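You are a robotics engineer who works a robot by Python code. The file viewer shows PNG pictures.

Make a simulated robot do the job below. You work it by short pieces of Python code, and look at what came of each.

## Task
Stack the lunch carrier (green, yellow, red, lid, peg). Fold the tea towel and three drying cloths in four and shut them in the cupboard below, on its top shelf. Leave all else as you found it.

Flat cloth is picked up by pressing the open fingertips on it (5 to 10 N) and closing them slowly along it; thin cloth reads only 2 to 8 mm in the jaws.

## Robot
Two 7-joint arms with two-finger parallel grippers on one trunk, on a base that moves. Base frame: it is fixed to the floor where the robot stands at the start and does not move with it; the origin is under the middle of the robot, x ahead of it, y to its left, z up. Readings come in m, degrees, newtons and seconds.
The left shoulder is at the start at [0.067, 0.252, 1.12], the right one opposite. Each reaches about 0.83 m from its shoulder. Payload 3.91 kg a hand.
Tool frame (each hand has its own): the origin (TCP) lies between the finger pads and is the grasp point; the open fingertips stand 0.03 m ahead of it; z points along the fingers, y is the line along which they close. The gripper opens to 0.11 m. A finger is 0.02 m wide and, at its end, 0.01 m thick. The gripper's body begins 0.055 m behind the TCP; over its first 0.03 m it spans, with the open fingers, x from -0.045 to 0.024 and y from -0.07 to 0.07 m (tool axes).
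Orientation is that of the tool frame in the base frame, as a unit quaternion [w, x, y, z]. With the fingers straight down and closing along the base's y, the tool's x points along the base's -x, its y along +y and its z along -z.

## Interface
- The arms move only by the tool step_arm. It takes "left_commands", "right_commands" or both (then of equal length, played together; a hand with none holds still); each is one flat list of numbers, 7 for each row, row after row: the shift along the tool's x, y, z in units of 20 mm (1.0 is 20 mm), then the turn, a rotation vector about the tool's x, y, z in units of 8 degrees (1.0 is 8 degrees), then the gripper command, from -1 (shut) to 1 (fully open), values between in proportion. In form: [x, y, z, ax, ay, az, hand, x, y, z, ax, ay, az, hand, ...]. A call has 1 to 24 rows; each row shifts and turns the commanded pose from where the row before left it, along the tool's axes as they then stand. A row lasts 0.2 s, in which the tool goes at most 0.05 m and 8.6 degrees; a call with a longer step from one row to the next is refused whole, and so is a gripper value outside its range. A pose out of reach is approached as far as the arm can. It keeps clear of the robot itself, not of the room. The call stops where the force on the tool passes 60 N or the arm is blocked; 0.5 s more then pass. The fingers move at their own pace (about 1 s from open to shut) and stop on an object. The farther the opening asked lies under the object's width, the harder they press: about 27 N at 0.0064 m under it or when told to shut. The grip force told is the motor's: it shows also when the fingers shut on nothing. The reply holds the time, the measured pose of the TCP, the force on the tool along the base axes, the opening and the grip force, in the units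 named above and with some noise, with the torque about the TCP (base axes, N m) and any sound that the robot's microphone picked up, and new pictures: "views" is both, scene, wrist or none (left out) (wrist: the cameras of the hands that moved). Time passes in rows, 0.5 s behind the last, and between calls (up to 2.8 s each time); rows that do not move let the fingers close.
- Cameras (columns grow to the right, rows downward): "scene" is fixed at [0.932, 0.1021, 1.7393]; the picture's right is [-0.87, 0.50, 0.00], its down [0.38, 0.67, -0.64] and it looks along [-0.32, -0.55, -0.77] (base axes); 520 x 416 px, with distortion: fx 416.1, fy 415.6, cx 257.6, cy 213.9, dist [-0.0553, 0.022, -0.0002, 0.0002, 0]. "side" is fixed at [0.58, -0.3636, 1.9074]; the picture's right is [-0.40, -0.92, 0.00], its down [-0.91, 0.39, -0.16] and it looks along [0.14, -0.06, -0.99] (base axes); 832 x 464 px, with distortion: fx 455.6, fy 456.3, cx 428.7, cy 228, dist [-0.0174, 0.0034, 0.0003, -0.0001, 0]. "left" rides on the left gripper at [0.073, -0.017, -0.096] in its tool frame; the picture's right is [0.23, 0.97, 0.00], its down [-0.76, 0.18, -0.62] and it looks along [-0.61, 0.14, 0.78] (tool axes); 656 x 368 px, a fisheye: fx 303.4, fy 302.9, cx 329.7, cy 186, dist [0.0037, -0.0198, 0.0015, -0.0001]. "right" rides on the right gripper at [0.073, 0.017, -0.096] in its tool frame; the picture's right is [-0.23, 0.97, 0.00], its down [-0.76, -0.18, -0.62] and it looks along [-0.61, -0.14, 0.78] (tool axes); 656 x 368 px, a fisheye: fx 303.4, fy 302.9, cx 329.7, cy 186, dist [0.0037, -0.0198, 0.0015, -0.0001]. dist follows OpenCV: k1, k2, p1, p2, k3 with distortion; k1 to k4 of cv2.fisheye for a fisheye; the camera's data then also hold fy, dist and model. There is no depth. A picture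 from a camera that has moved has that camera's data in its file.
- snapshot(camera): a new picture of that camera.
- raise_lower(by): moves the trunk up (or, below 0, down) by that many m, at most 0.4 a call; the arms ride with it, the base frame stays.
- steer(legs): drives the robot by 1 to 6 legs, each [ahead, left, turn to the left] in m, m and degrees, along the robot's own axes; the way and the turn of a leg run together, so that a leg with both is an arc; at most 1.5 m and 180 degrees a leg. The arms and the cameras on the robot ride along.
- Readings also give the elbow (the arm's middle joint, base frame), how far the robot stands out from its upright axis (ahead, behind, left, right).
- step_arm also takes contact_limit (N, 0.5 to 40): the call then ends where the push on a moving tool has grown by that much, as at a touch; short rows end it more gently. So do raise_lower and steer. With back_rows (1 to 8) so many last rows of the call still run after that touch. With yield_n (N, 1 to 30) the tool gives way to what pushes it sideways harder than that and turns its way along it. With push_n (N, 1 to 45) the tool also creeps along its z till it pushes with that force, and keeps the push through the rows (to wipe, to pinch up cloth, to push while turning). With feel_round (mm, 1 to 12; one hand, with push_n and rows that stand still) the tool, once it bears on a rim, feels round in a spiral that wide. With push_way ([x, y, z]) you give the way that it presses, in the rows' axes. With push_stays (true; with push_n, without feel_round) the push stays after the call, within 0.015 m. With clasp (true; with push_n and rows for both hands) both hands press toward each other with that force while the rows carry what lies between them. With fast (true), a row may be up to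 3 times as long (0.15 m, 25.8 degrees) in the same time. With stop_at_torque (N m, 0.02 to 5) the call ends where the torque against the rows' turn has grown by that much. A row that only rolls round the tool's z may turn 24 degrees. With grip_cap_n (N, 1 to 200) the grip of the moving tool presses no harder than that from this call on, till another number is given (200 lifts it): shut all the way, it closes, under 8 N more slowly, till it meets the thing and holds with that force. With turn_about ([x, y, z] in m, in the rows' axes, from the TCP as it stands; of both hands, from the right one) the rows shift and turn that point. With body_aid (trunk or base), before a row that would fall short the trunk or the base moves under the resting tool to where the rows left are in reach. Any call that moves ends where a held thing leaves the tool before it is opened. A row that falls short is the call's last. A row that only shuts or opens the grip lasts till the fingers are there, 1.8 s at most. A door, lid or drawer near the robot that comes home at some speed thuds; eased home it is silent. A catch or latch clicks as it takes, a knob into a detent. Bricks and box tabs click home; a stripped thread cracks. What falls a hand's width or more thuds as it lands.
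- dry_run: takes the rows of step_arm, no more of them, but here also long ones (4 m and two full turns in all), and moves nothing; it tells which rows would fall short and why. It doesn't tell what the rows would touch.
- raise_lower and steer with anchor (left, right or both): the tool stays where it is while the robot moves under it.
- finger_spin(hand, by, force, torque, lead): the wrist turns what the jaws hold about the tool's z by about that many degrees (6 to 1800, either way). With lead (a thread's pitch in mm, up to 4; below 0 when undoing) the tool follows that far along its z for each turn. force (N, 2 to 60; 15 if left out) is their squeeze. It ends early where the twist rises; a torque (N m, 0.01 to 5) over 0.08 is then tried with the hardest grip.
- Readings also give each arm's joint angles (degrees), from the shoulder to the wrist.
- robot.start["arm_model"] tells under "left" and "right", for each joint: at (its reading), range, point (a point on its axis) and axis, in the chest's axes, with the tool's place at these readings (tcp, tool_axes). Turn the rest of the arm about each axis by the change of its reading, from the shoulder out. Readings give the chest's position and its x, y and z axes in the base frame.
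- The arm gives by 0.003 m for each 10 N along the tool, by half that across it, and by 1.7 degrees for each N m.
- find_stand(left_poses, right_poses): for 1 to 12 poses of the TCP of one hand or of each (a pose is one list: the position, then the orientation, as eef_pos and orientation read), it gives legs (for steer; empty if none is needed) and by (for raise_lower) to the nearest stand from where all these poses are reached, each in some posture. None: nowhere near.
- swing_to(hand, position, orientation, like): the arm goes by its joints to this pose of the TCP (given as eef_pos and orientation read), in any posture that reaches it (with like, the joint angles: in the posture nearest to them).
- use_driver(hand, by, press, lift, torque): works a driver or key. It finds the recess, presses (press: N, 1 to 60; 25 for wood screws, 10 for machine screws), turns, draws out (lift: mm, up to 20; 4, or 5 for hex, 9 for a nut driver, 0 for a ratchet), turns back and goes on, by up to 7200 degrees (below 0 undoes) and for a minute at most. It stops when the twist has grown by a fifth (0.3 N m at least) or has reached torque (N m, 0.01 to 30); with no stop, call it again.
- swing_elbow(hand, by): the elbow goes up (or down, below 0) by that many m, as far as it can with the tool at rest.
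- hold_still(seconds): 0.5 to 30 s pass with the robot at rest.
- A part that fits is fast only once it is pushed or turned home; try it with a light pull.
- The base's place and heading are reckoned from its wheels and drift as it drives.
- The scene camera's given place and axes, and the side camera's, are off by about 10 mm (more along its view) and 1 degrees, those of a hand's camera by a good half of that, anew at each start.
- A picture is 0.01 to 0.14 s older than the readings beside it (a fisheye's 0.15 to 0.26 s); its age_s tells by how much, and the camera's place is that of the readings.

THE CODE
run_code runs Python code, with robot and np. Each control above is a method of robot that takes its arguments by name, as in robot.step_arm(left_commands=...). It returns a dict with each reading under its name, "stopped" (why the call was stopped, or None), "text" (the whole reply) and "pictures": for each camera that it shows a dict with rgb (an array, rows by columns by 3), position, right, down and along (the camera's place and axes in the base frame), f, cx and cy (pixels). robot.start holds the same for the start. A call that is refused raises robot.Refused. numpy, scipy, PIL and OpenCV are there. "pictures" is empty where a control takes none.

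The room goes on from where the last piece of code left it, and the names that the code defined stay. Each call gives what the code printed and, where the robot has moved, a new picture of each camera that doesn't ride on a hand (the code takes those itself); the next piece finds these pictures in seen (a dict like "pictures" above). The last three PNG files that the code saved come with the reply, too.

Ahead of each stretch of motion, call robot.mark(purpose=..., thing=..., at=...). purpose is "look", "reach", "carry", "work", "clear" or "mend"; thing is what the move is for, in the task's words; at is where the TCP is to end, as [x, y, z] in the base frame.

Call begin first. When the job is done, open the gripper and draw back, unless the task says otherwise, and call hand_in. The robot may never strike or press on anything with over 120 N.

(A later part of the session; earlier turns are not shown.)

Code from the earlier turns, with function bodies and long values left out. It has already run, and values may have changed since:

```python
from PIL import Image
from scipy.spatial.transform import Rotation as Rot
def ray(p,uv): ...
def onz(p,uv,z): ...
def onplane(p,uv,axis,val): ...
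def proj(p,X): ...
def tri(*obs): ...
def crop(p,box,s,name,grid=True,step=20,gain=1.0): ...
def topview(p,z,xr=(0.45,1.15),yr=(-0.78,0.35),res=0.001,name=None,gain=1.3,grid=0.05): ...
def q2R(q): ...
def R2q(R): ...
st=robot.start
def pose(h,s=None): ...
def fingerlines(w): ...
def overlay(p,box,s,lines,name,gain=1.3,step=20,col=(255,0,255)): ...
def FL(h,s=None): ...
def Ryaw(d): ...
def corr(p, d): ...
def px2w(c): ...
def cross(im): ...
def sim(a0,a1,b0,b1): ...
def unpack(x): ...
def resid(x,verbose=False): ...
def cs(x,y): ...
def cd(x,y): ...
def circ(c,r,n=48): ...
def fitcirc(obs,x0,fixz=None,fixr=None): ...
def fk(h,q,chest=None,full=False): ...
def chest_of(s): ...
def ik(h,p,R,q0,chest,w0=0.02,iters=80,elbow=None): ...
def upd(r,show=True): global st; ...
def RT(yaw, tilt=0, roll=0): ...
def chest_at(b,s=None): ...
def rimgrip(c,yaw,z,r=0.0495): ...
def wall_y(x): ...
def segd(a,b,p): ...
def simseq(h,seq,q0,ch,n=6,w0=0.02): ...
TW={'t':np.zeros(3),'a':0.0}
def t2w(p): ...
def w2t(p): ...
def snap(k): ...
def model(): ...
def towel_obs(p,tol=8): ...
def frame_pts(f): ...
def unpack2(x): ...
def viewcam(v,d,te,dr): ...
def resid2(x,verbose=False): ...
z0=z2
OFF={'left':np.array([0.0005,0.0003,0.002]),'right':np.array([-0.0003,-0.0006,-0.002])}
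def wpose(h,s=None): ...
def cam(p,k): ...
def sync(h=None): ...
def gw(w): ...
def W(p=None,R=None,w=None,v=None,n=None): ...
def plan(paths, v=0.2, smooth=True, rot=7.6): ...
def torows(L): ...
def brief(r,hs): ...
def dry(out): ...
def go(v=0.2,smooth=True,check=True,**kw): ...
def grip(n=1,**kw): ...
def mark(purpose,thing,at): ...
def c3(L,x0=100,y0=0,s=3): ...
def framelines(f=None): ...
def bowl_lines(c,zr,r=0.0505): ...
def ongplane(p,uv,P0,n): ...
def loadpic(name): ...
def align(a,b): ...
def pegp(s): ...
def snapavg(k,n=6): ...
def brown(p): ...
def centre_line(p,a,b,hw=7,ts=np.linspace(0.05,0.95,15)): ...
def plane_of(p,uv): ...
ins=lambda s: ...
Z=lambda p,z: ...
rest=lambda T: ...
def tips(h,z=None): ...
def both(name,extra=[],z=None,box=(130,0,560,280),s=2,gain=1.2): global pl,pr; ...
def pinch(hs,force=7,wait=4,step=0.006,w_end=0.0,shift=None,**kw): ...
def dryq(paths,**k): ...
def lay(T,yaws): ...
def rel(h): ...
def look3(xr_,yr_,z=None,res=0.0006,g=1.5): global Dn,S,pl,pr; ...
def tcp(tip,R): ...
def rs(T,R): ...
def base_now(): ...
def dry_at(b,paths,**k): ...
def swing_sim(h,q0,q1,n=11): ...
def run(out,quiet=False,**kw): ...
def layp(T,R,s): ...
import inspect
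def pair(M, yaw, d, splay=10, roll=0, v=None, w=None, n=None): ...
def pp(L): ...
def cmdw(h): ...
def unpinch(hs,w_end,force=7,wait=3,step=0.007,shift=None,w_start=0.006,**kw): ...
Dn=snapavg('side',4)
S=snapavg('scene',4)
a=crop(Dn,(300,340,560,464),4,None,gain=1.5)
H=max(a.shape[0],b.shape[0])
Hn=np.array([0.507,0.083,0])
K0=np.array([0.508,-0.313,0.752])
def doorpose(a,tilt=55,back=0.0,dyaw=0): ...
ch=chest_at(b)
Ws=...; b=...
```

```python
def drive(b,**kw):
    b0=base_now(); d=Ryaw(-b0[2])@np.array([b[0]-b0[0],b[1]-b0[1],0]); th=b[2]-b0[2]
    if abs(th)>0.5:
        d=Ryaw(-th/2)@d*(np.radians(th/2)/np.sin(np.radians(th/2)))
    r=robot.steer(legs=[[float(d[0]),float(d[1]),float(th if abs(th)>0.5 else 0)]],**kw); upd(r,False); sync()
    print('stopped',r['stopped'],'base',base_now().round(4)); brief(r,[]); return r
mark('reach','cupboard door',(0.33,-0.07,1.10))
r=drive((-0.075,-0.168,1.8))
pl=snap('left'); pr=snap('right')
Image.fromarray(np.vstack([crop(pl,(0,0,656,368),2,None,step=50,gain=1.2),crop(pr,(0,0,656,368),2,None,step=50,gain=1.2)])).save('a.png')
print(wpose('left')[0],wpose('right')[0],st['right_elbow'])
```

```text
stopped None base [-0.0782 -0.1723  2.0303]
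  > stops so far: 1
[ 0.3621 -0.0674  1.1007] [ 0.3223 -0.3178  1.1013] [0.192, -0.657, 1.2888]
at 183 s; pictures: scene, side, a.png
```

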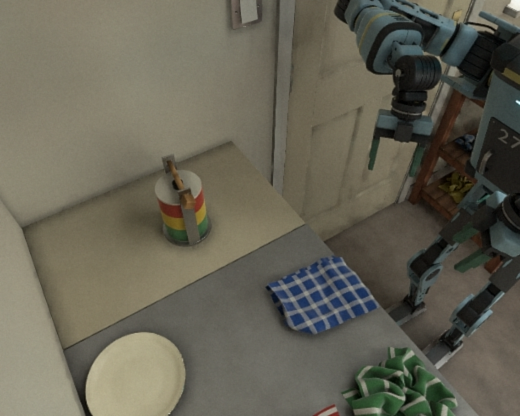

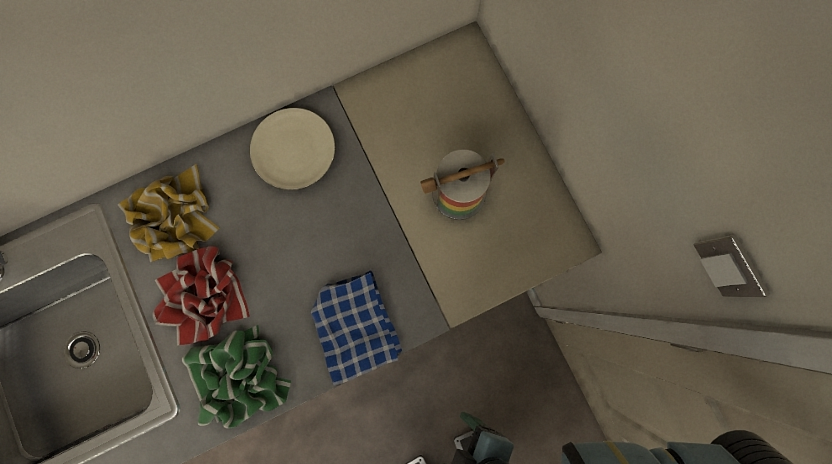

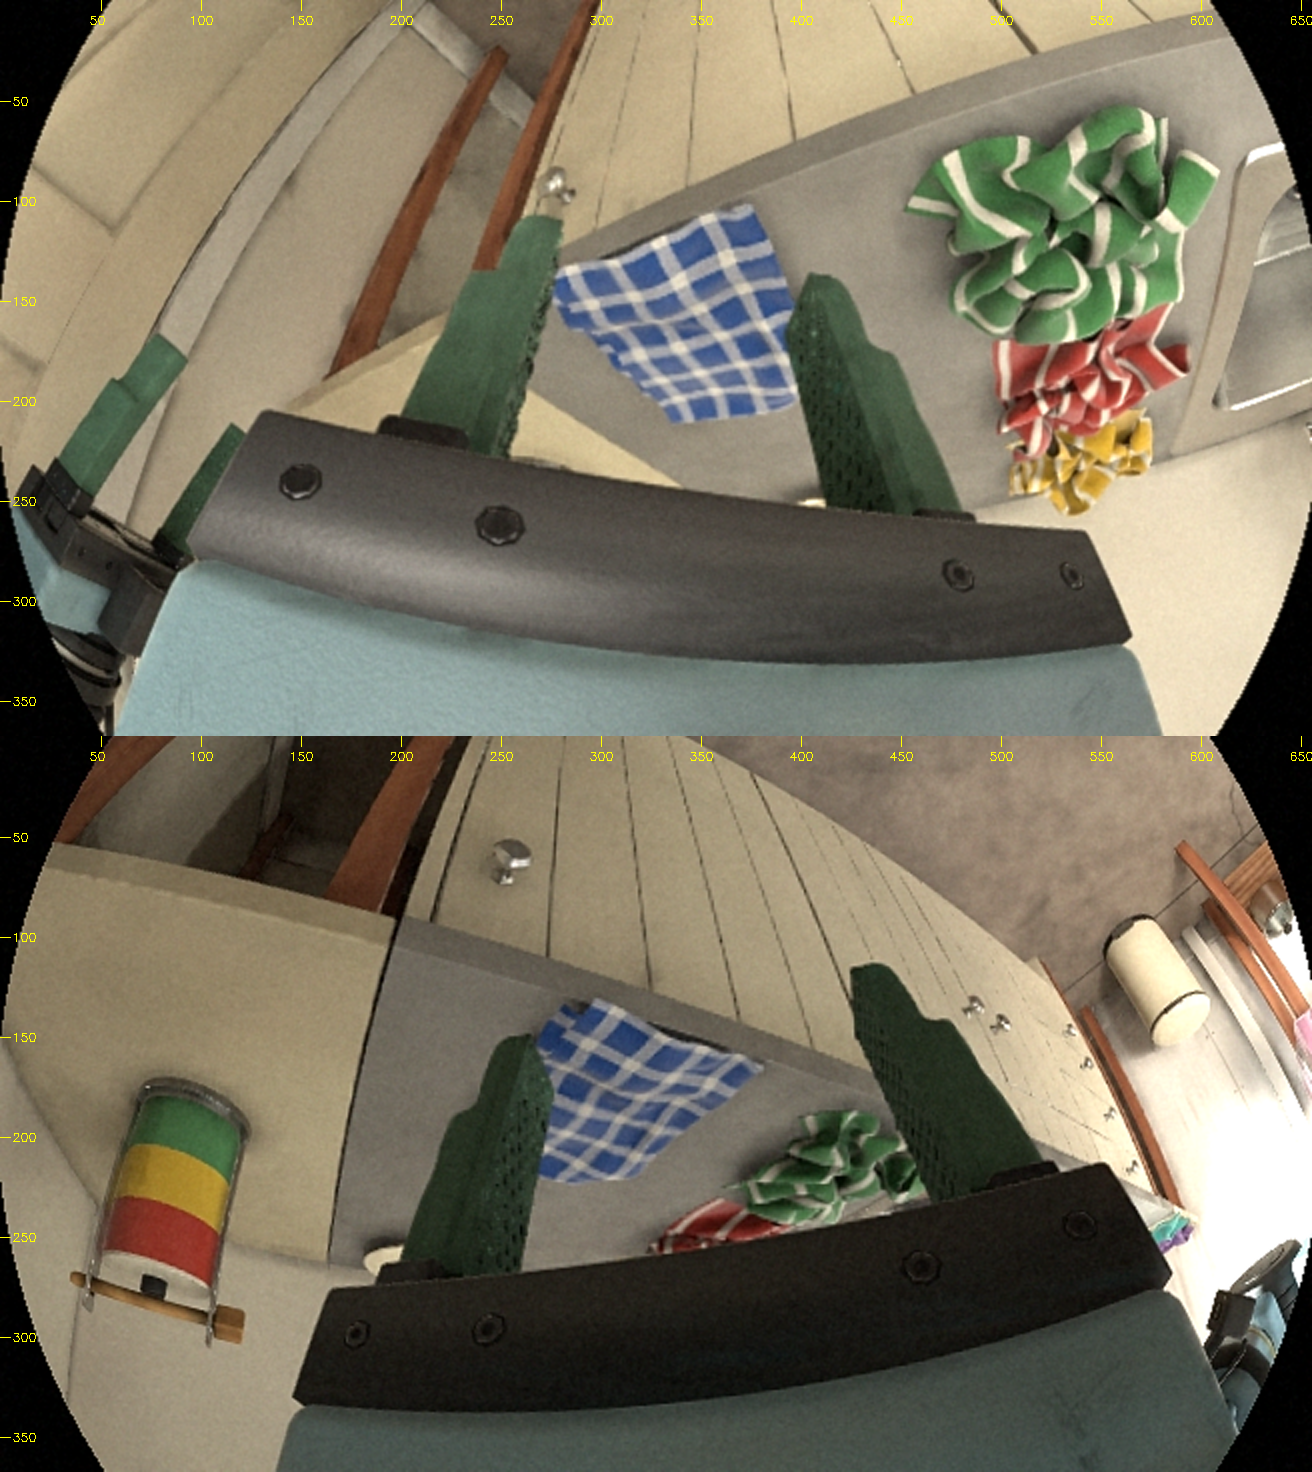

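```python
pl=snapavg('left',5); pr=snapavg('right',5)
a=crop(pl,(250,65,310,115),12,None,step=10,gain=1.0); b=crop(pr,(225,35,285,85),12,None,step=10,gain=1.2)
Image.fromarray(np.hstack([a,b])).save('a.png')
print(tri((pl,(276.5,90)),(pr,(255,58))), tri((pl,(283.5,97)),(pr,(252,70))))
Dn=snapavg('side',4); S=snapavg('scene',4); REFD=Dn; REFS=S
T=[topview(p_,z0,(0.42,0.95),(-0.5,0.25),0.001,None,gain=1.3) for p_ in (Dn,S,pl,pr)]
Image.fromarray(np.vstack([np.hstack(T[:2]),np.hstack(T[2:])])).save('b.png')
```

```text
(array([ 0.5047, -0.3137,  0.7539]), [0.0019, 0.0019]) (array([ 0.5229, -0.3097,  0.7599]), [0.0033, 0.0033])
at 183 s; pictures: a.png, b.png
```

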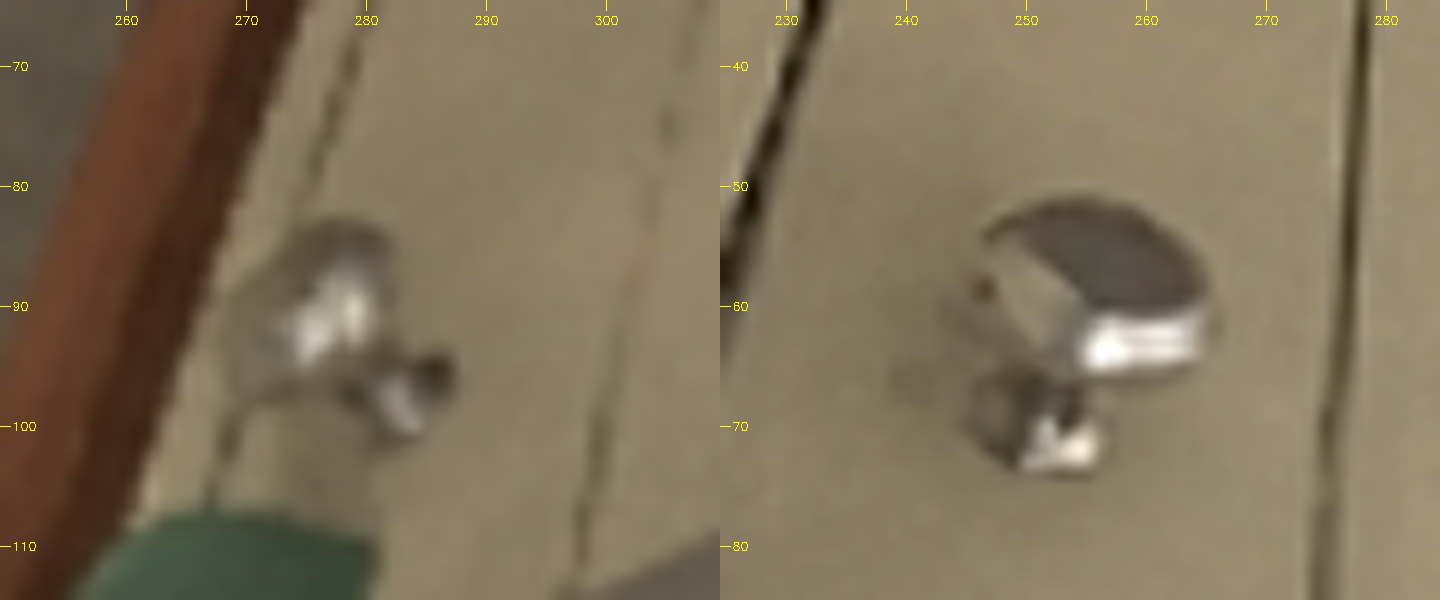

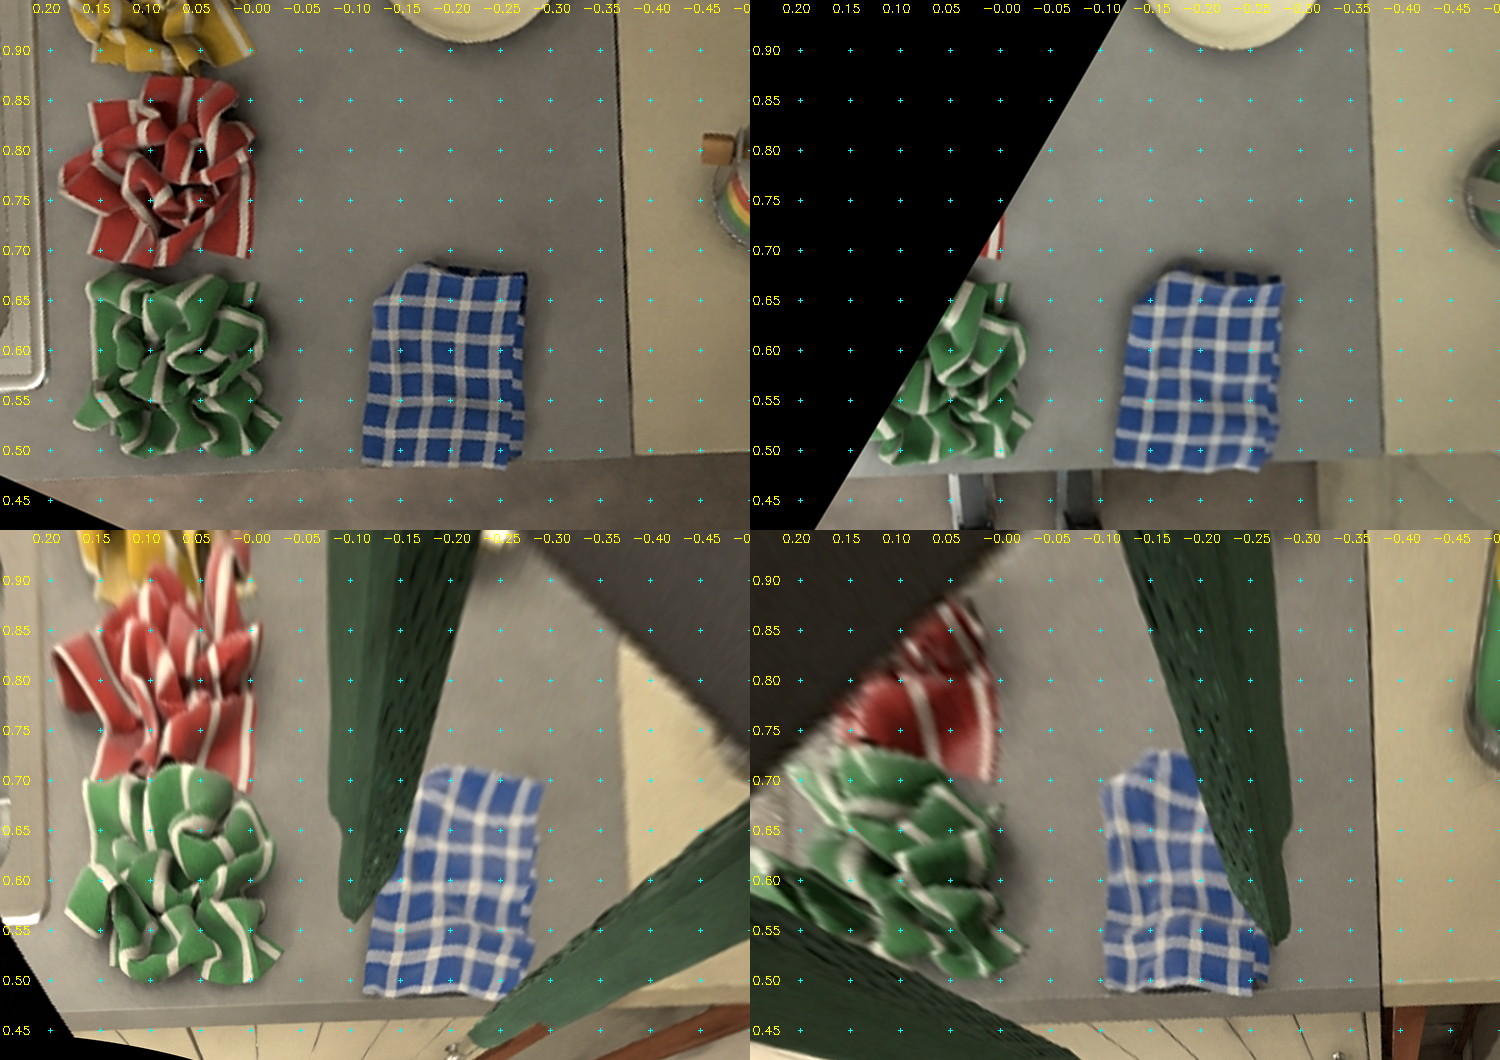

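```python
K0=np.array([0.505,-0.3135,0.754]); Hn=np.array([0.513,0.083,0])
def doorpose(a,tilt=50,back=0.0,dyaw=-10):
    Q=Ryaw(-a); R=RT(2.2-a+dyaw,tilt); p=Hn+Q@(K0-Hn)
    return p-(0.017+back)*R[:,2],R
P=dict(left=[W((0.385,-0.15,0.95),RT(-25,36),0.05),W(*doorpose(0,back=0.05),0.048)])
print(dryq(dict(left=P['left']+[W(*doorpose(0))]+[W(*doorpose(a)) for a in range(15,111,15)])))
mark('reach','cupboard door knob',doorpose(0)[0])
go(**P)
pl=snapavg('left',3); pr=snapavg('right',3)
kc=lambda K,r=0.014:[K+[dx,0,0]+r*np.stack([np.zeros(25),np.cos(np.linspace(0,2*np.pi,25)),np.sin(np.linspace(0,2*np.pi,25))],1) for dx in(-0.006,0.006)]
a=overlay(pl,(230,0,450,200),4,kc(K0)+tips('left'),None,gain=1.1); b=overlay(pr,(170,0,390,200),4,kc(K0)+tips('left'),None,gain=1.2)
Image.fromarray(np.hstack([a,b])).save('a.png')
```

```text
left hand would fall short: row 9 (row 9: the arm would meet the robot's body; short by 0.006 m and 0.0 degrees; another posture of the arm reaches the last pose)
left pos [ 0.4533 -0.3064  0.7969] z [ 0.76 -0.11 -0.65] y [0.14 0.99 0.  ] w 0.0493 gf 0.0 F [0.4, 1.0, 1.6] T [-0.08, 0.2, -0.07] q [ 73 -13 -96  59   6 -64  87] elbow [0.2139, -0.007, 1.012]
  > left joints allow a turn about the tool's z of: [90.0, -90.0]
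  > stops so far: 1
at 186 s; pictures: scene, side, a.png
```

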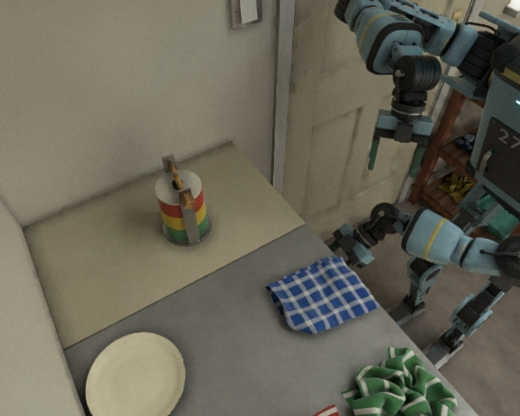

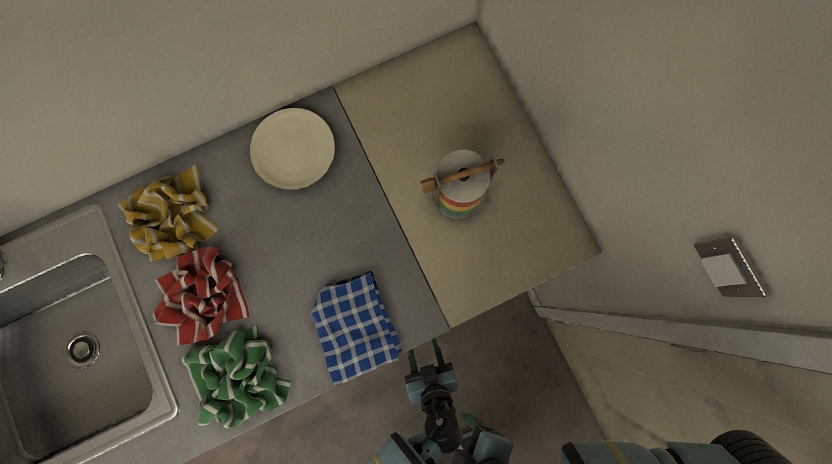

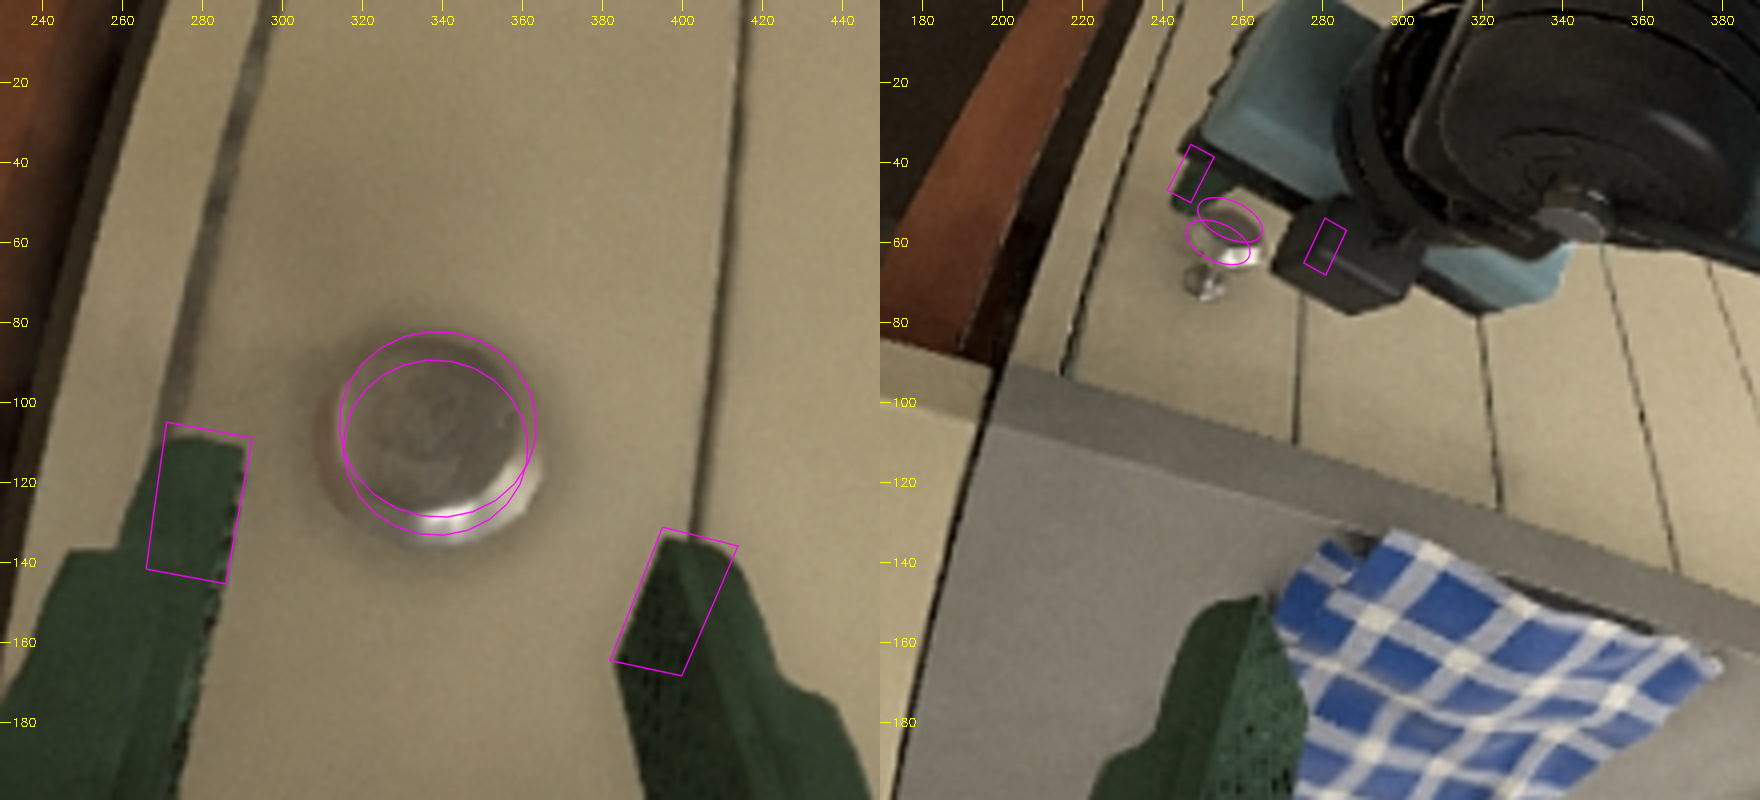

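```python
K0=np.array([0.505,-0.3142,0.7548])
for tilt,dy in ((50,-10),(50,-13),(54,-10),(54,-13),(58,-10),(58,-6),(50,-16)):
    print(tilt,dy,dryq(dict(left=[W(*doorpose(0,tilt,0.0,dy))]))[:150],'|',dryq(dict(left=[W(*doorpose(0,tilt,-0.004,dy))]))[:110],'|',dryq(dict(left=[W(*doorpose(0,tilt,0.0,dy))]+[W(*doorpose(a,tilt,0,dy)) for a in range(15,111,15)]))[:130])
```

```text
50 -10 left hand would fall short: row 3, 4 (row 3: the arm would meet the robot's body; short by 0.016 m and 0.0 degrees; the last pose is in reach with the | left hand would fall short: row 3, 4 (row 3: the arm would meet the robot's body; short by 0.02 m and 0.0 degr | left hand would fall short: row 3 (row 3: the arm would meet the robot's body; short by 0.01 m and 1.0 degrees; another posture of
50 -13 left hand would fall short: row 3, 4 (row 3: the arm would meet the robot's body; short by 0.009 m and 1.0 degrees; the last pose is in reach with the | left hand would fall short: row 3, 4 (row 3: the arm would meet the robot's body; short by 0.012 m and 1.0 deg | every row is in reach
54 -10 left hand would fall short: row 3, 4 (row 3: the arm would meet the robot's body; short by 0.016 m and 1.0 degrees; the last pose is in reach with the | left hand would fall short: row 3, 4 (row 3: the arm would meet the robot's body; short by 0.019 m and 1.0 deg | left hand would fall short: row 3 (row 3: the arm would meet the robot's body; short by 0.009 m and 1.0 degrees; another posture o
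54 -13 left hand would fall short: row 3, 4 (row 3: the arm would meet the robot's body; short by 0.009 m and 1.0 degrees; the last pose is in reach with the | left hand would fall short: row 3, 4 (row 3: the arm would meet the robot's body; short by 0.012 m and 1.0 deg | every row is in reach
58 -10 left hand would fall short: row 3, 4 (row 3: the arm would meet the robot's body; short by 0.016 m and 3.0 degrees; the last pose is in reach with the | left hand would fall short: row 3, 4 (row 3: the arm would meet the robot's body; short by 0.02 m and 3.0 degr | left hand would fall short: row 3 (row 3: the arm would meet the robot's body; short by 0.01 m and 2.0 degrees; another posture of
58 -6 left hand would fall short: row 3, 4 (row 3: the arm would meet the robot's body; short by 0.02 m and 4.0 degrees; the last pose is in reach with the  | left hand would fall short: row 2, 3, 4 (row 2: the arm would meet the robot's body; short by 0.004 m and 1.0  | left hand would fall short: row 3, 19, 20, 21, 22, 23, 24 (row 3: the arm would meet the robot's body; short by 0.018 m and 4.0 de
50 -16 left hand would fall short: row 4 (row 4: the arm would meet the robot's body; short by 0.004 m and 1.0 degrees; the last pose is in reach with the tr | left hand would fall short: row 3, 4 (row 3: the arm would meet the robot's body; short by 0.005 m and 1.0 deg | every row is in reach
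at 186 s; pictures: scene, side
```

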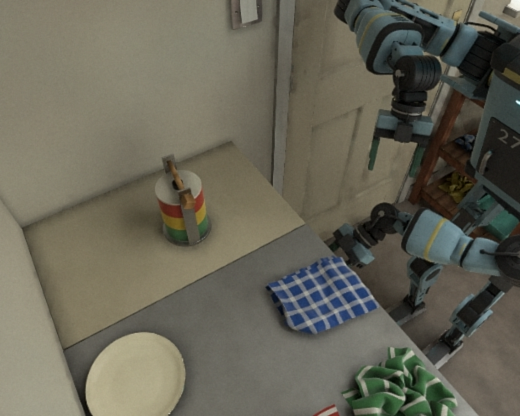

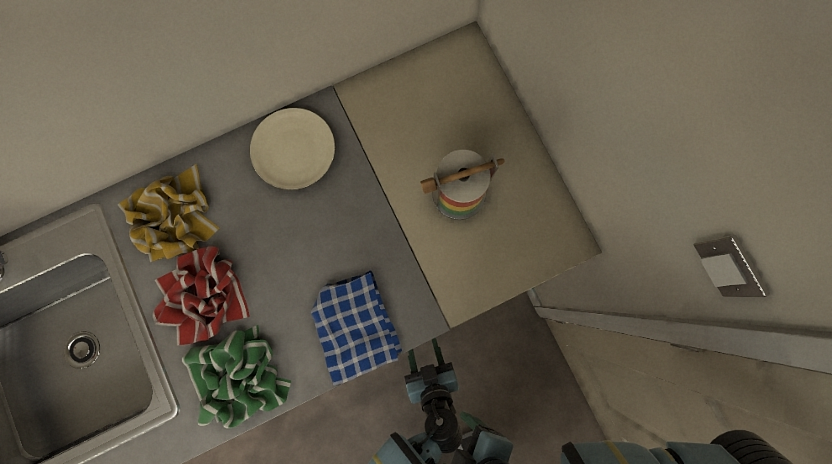

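```python
print(robot.dry_run(left_commands=[float(x) for x in torows(plan(dict(left=[W(*doorpose(0))]))['left']).ravel()])['text'])
S0=snapavg('scene',3)
mark('reach','cupboard door knob',doorpose(0)[0])
r=robot.raise_lower(by=-0.03); upd(r,False); sync(); brief(r,['left']); print(st['chest position'],st['chest axes'],st['stands out'])
S=snapavg('scene',3)
Image.fromarray(np.hstack([crop(x,(380,200,520,380),5,None,gain=1.7) for x in (S0,S)])).save('a.png')
for tilt,dy in ((50,-10),(50,-7)):
    print(tilt,dy,dryq(dict(left=[W(*doorpose(0,tilt,-0.002,dy))]))[:150],'|',dryq(dict(left=[W(*doorpose(0,tilt,0.0,dy))]+[W(*doorpose(a,tilt,0,dy)) for a in range(15,111,15)]))[:130])
```

```text
left hand would fall short: row 3, 4 (row 3: the arm would meet the robot's body; short by 0.016 m and 0.0 degrees; the last pose is in reach with the trunk moved by -0.05 m; with body_aid the robot looks for a place from which the rows are in reach)
left pos [ 0.4543 -0.3066  0.7676] z [ 0.76 -0.11 -0.64] y [ 0.14  0.99 -0.  ] w 0.0493 gf 0.0 F [0.4, 0.9, 1.9] T [-0.07, 0.23, -0.07] q [ 77 -12 -96  63   5 -66  88] elbow [0.227, -0.0011, 0.9759]
  > stops so far: 1
[-0.041, -0.166, 1.1761] [[0.9157, 0.0355, -0.4002], [-0.0387, 0.9992, 0.0], [0.3999, 0.0155, 0.9164]] [0.57, 0.28, 0.32, 0.56]
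50 -10 every row is in reach | every row is in reach
50 -7 left hand would fall short: row 3 (row 3: the arm would meet the robot's body; short by 0.005 m and 0.0 degrees; the last pose is in reach with the tr | every row is in reach
at 187 s; pictures: scene, side, a.png
```

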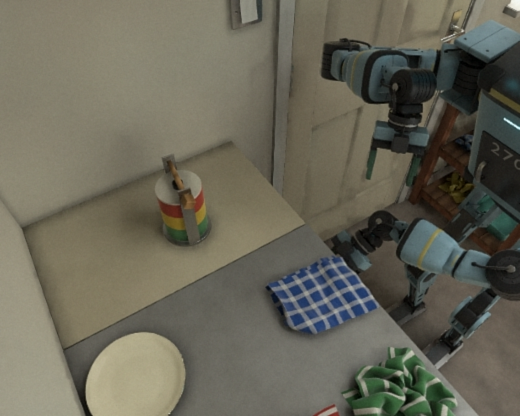

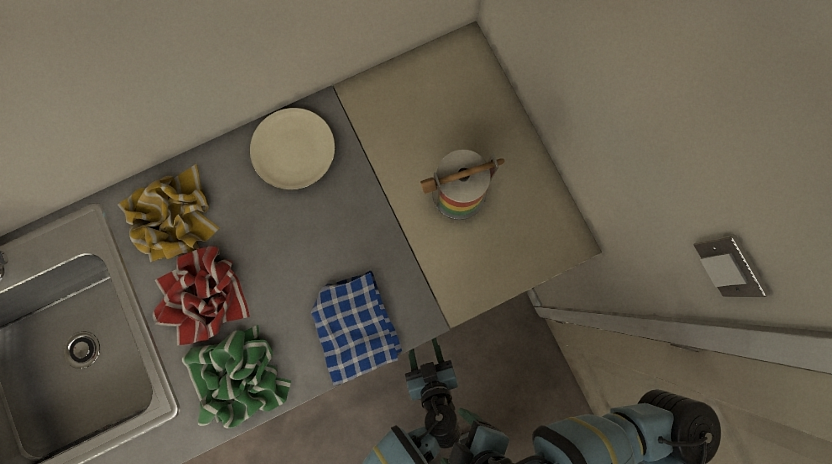

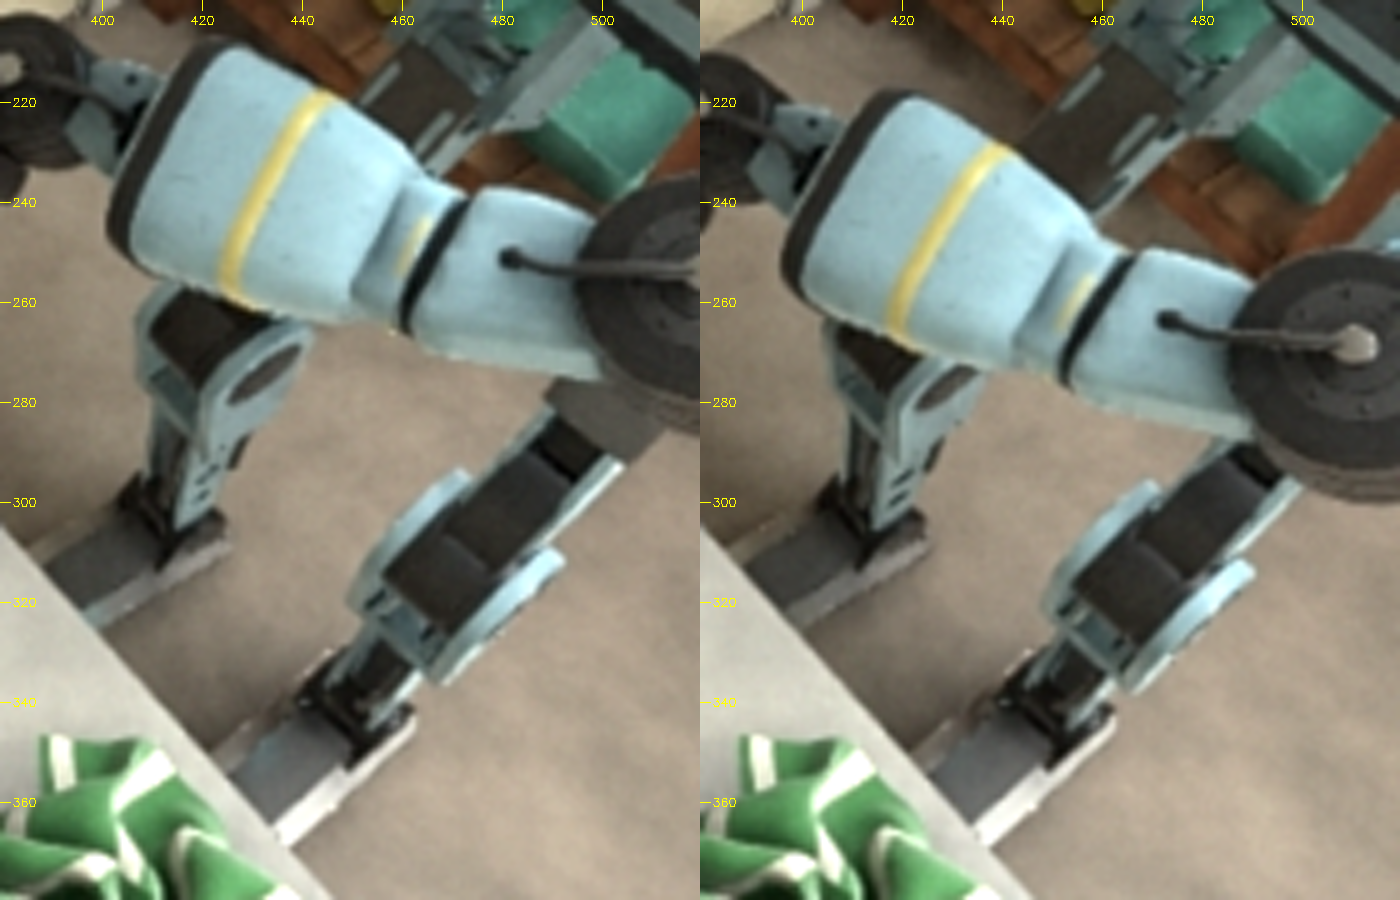

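```python
r=go(left=[W(*doorpose(0),0.046,v=0.06)],smooth=False,contact_limit=6)
r=grip(left=0.0,n=2)
pl=snap('left'); crop(pl,(230,20,450,220),4,'a.png',gain=1.2);
```

```text
left pos [ 0.4919 -0.3126  0.7657] z [ 0.76 -0.1  -0.64] y [0.13 0.99 0.  ] w 0.0463 gf 0.1 F [0.1, 1.0, 1.4] T [-0.08, 0.16, -0.07] q [ 78 -17 -94  49   6 -59  85] elbow [0.2228, -0.028, 0.9861]
  > left joints allow a turn about the tool's z of: [50.0, -60.0]
  > stops so far: 1
left pos [ 0.4917 -0.3133  0.7657] z [ 0.76 -0.1  -0.64] y [0.13 0.99 0.  ] w 0.0357 gf 27.0 F [1.6, -2.6, 1.5] T [-0.04, 0.18, -0.03] q [ 78 -17 -94  50   6 -59  85] elbow [0.2228, -0.028, 0.9861]
  > left_mean force: [0.81, -1.3, 1.43]
  > right_mean force: [-0.9, 0.1, -0.94]
  > left joints allow a turn about the tool's z of: [50.0, -60.0]
  > stops so far: 1
at 190 s; pictures: scene, side, a.png
```

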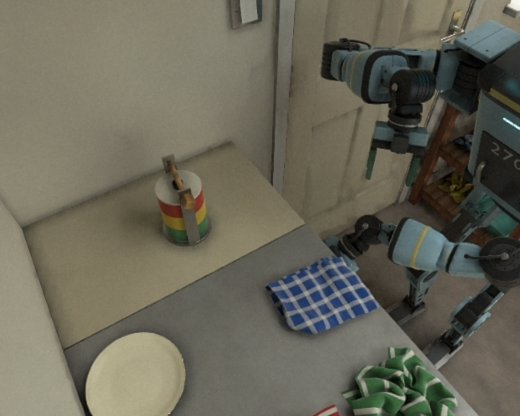

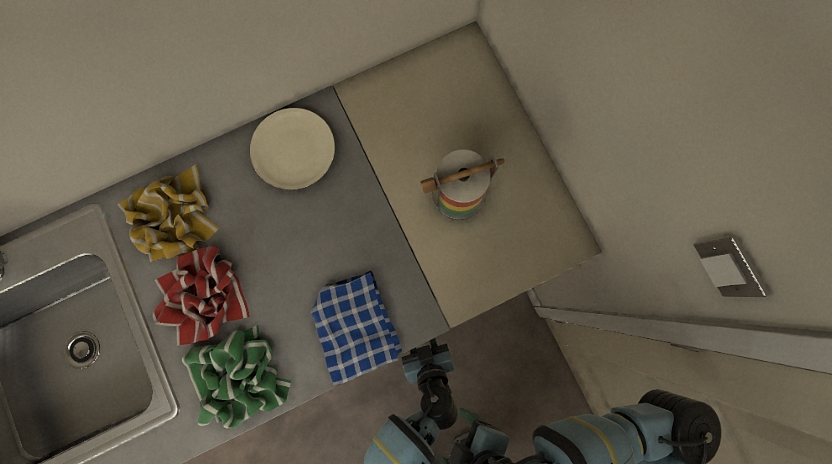

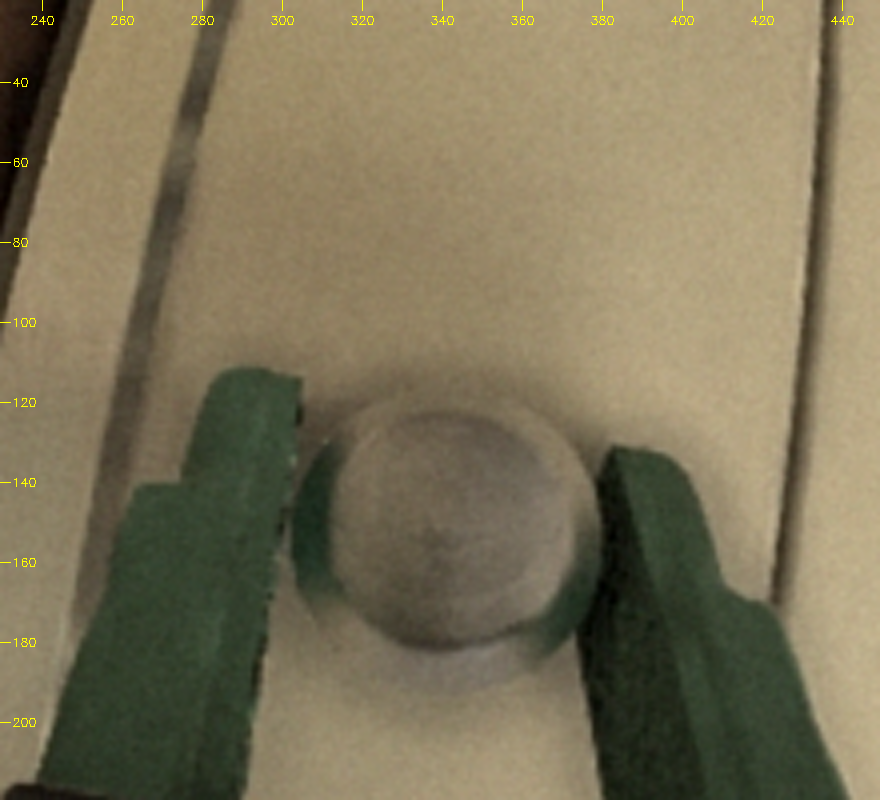

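```python
sync('left'); pD,RD=wpose('left')
def arc(a,p=None,R=None,H=None):
    p=pD if p is None else p; R=RD if R is None else R; H=Hn if H is None else H
    Q=Ryaw(-a); return H+Q@(p-H),Q@R
mark('work','cupboard door',arc(100)[0])
r=go(left=[W(*arc(a)) for a in (0.7,1.8,3.5,6,9,13,17,21,25,29,33,35)],v=0.25,smooth=False,yield_n=6)
print(arc(35)[0]); p,R=wpose('left'); print(np.degrees(Rot.from_matrix(R@RD.T).as_rotvec()))
pl=snap('left'); pr=snap('right')
Image.fromarray(np.vstack([crop(pl,(0,0,656,300),2,None,step=50,gain=1.2),crop(pr,(0,0,656,300),2,None,step=50,gain=1.2)])).save('a.png')
```

```text
left pos [ 0.2668 -0.2297  0.7677] z [ 0.57 -0.52 -0.64] y [ 0.67  0.74 -0.  ] w 0.0357 gf 27.1 F [-1.4, -1.4, 4.9] T [-0.1, 0.18, 0.2] q [  72   18 -106  113   -6  -62   75] elbow [0.2019, 0.17, 0.946]
  > left joints allow a turn about the tool's z of: [300.0, -170.0]
  > stops so far: 1
[ 0.2682 -0.2294  0.7657]
[ -0.2943  -0.0052 -34.7202]
at 193 s; pictures: scene, side, a.png
```

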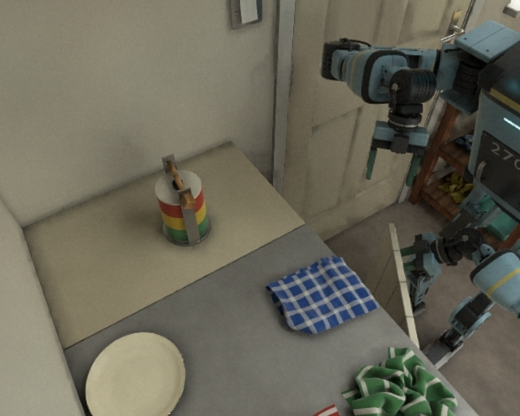

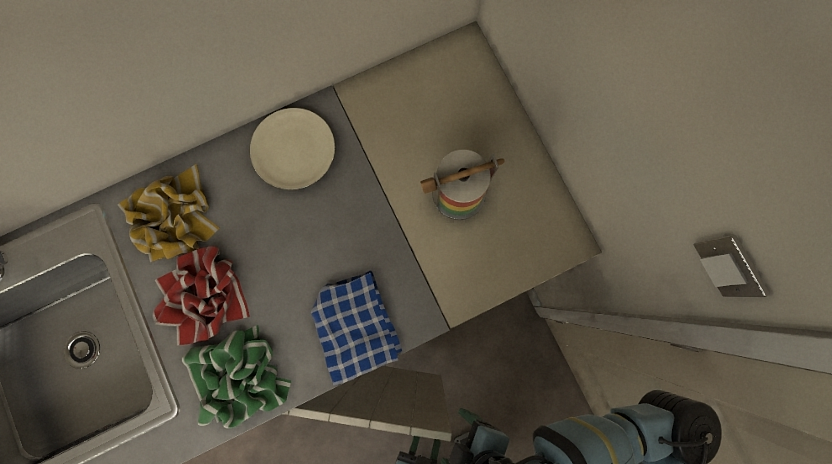

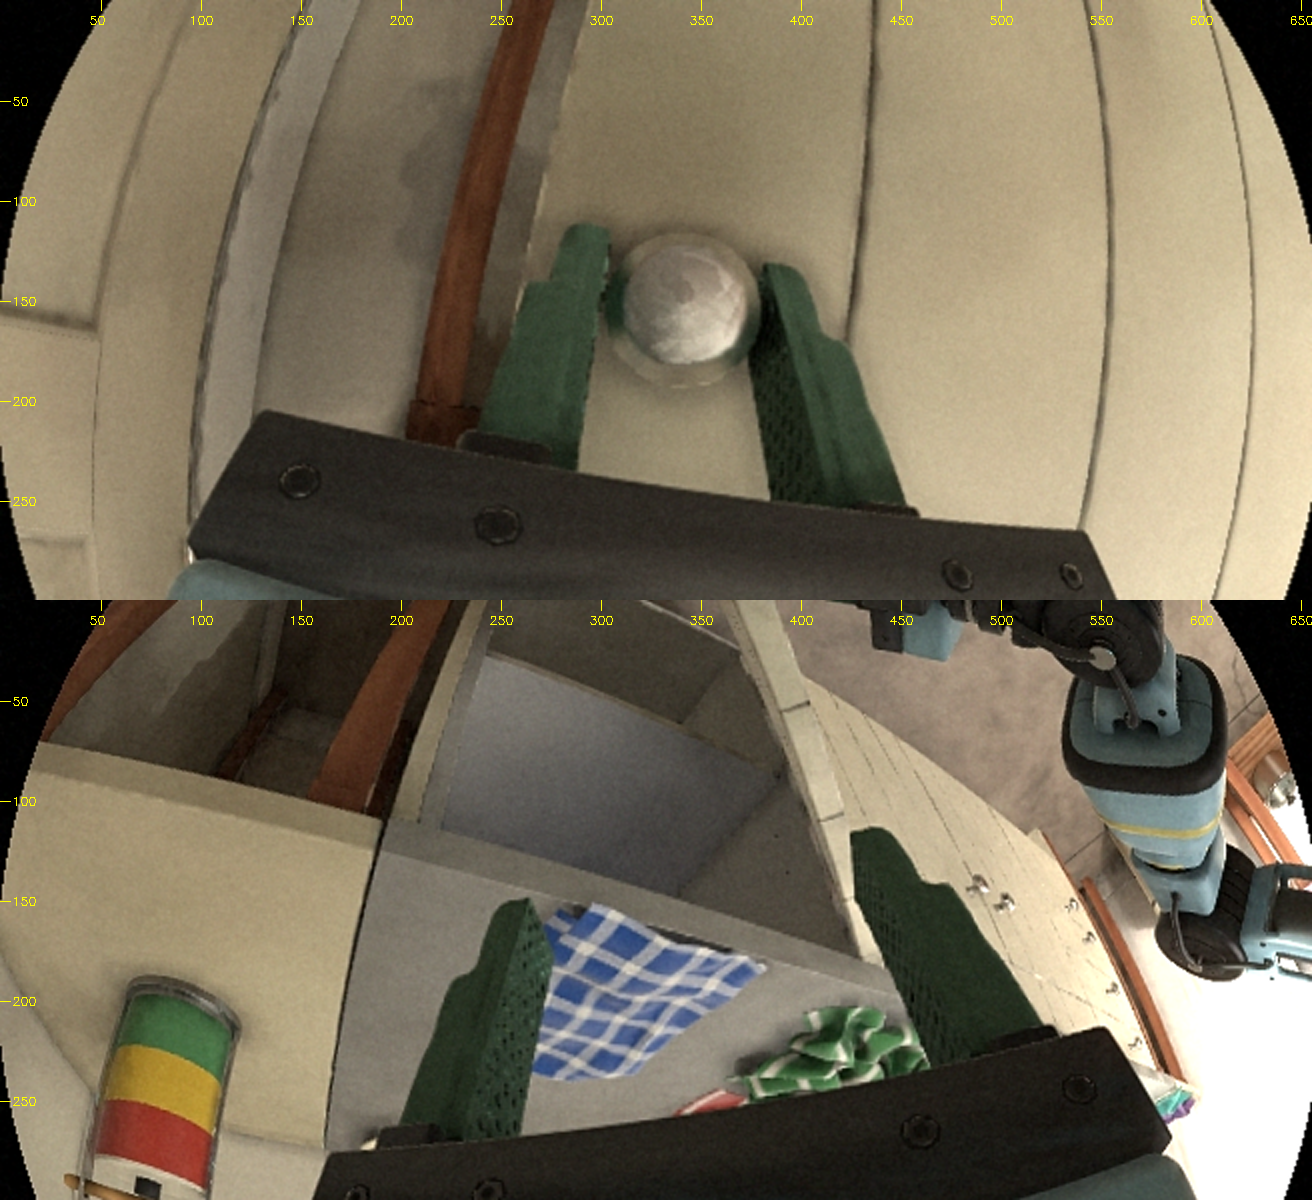

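```python
Dn=snap('side'); e=onz(Dn,(451.5,437),0.868); print(e,np.linalg.norm((e-Hn)[:2]), onz(Dn,(291,412),0.868))
P=dict(left=[W(*arc(a)) for a in (38,42,47,52,57,62,67,72,77,81,85,88)])
print(dryq(P,v=0.25,smooth=False))
r=go(**P,v=0.25,smooth=False,yield_n=6)
print(arc(88)[0]); p,R=wpose('left'); print(np.degrees(Rot.from_matrix(R@RD.T).as_rotvec()))
pl=snap('left'); pr=snap('right')
Image.fromarray(np.vstack([crop(pl,(0,0,656,300),2,None,step=50,gain=1.2),crop(pr,(0,0,656,300),2,None,step=50,gain=1.2)])).save('a.png')
```

```text
[ 0.2804 -0.2935  0.868 ] 0.4425203404319836 [0.4679 0.0045 0.868 ]
every row is in reach
left pos [0.1149 0.0329 0.7687] z [ 0.03 -0.75 -0.66] y [ 1.    0.05 -0.01] w 0.0357 gf 27.1 F [-6.9, -2.1, -10.3] T [0.1, -0.25, 0.09] q [ 101   67 -147  131  -12   -1   42] elbow [0.0901, 0.392, 1.1112]
  > left hand out of reach, approached as far as the arm can: row 10 (row 10: joint 3 at its end (1 is at the shoulder); short by 0.01 m and 1.0 degrees)
  > left joints allow a turn about the tool's z of: [210.0, -230.0]
  > stops so far: 1
[0.1162 0.0905 0.7657]
[  0.5649   1.671  -79.3817]
at 195 s; pictures: scene, side, a.png
```

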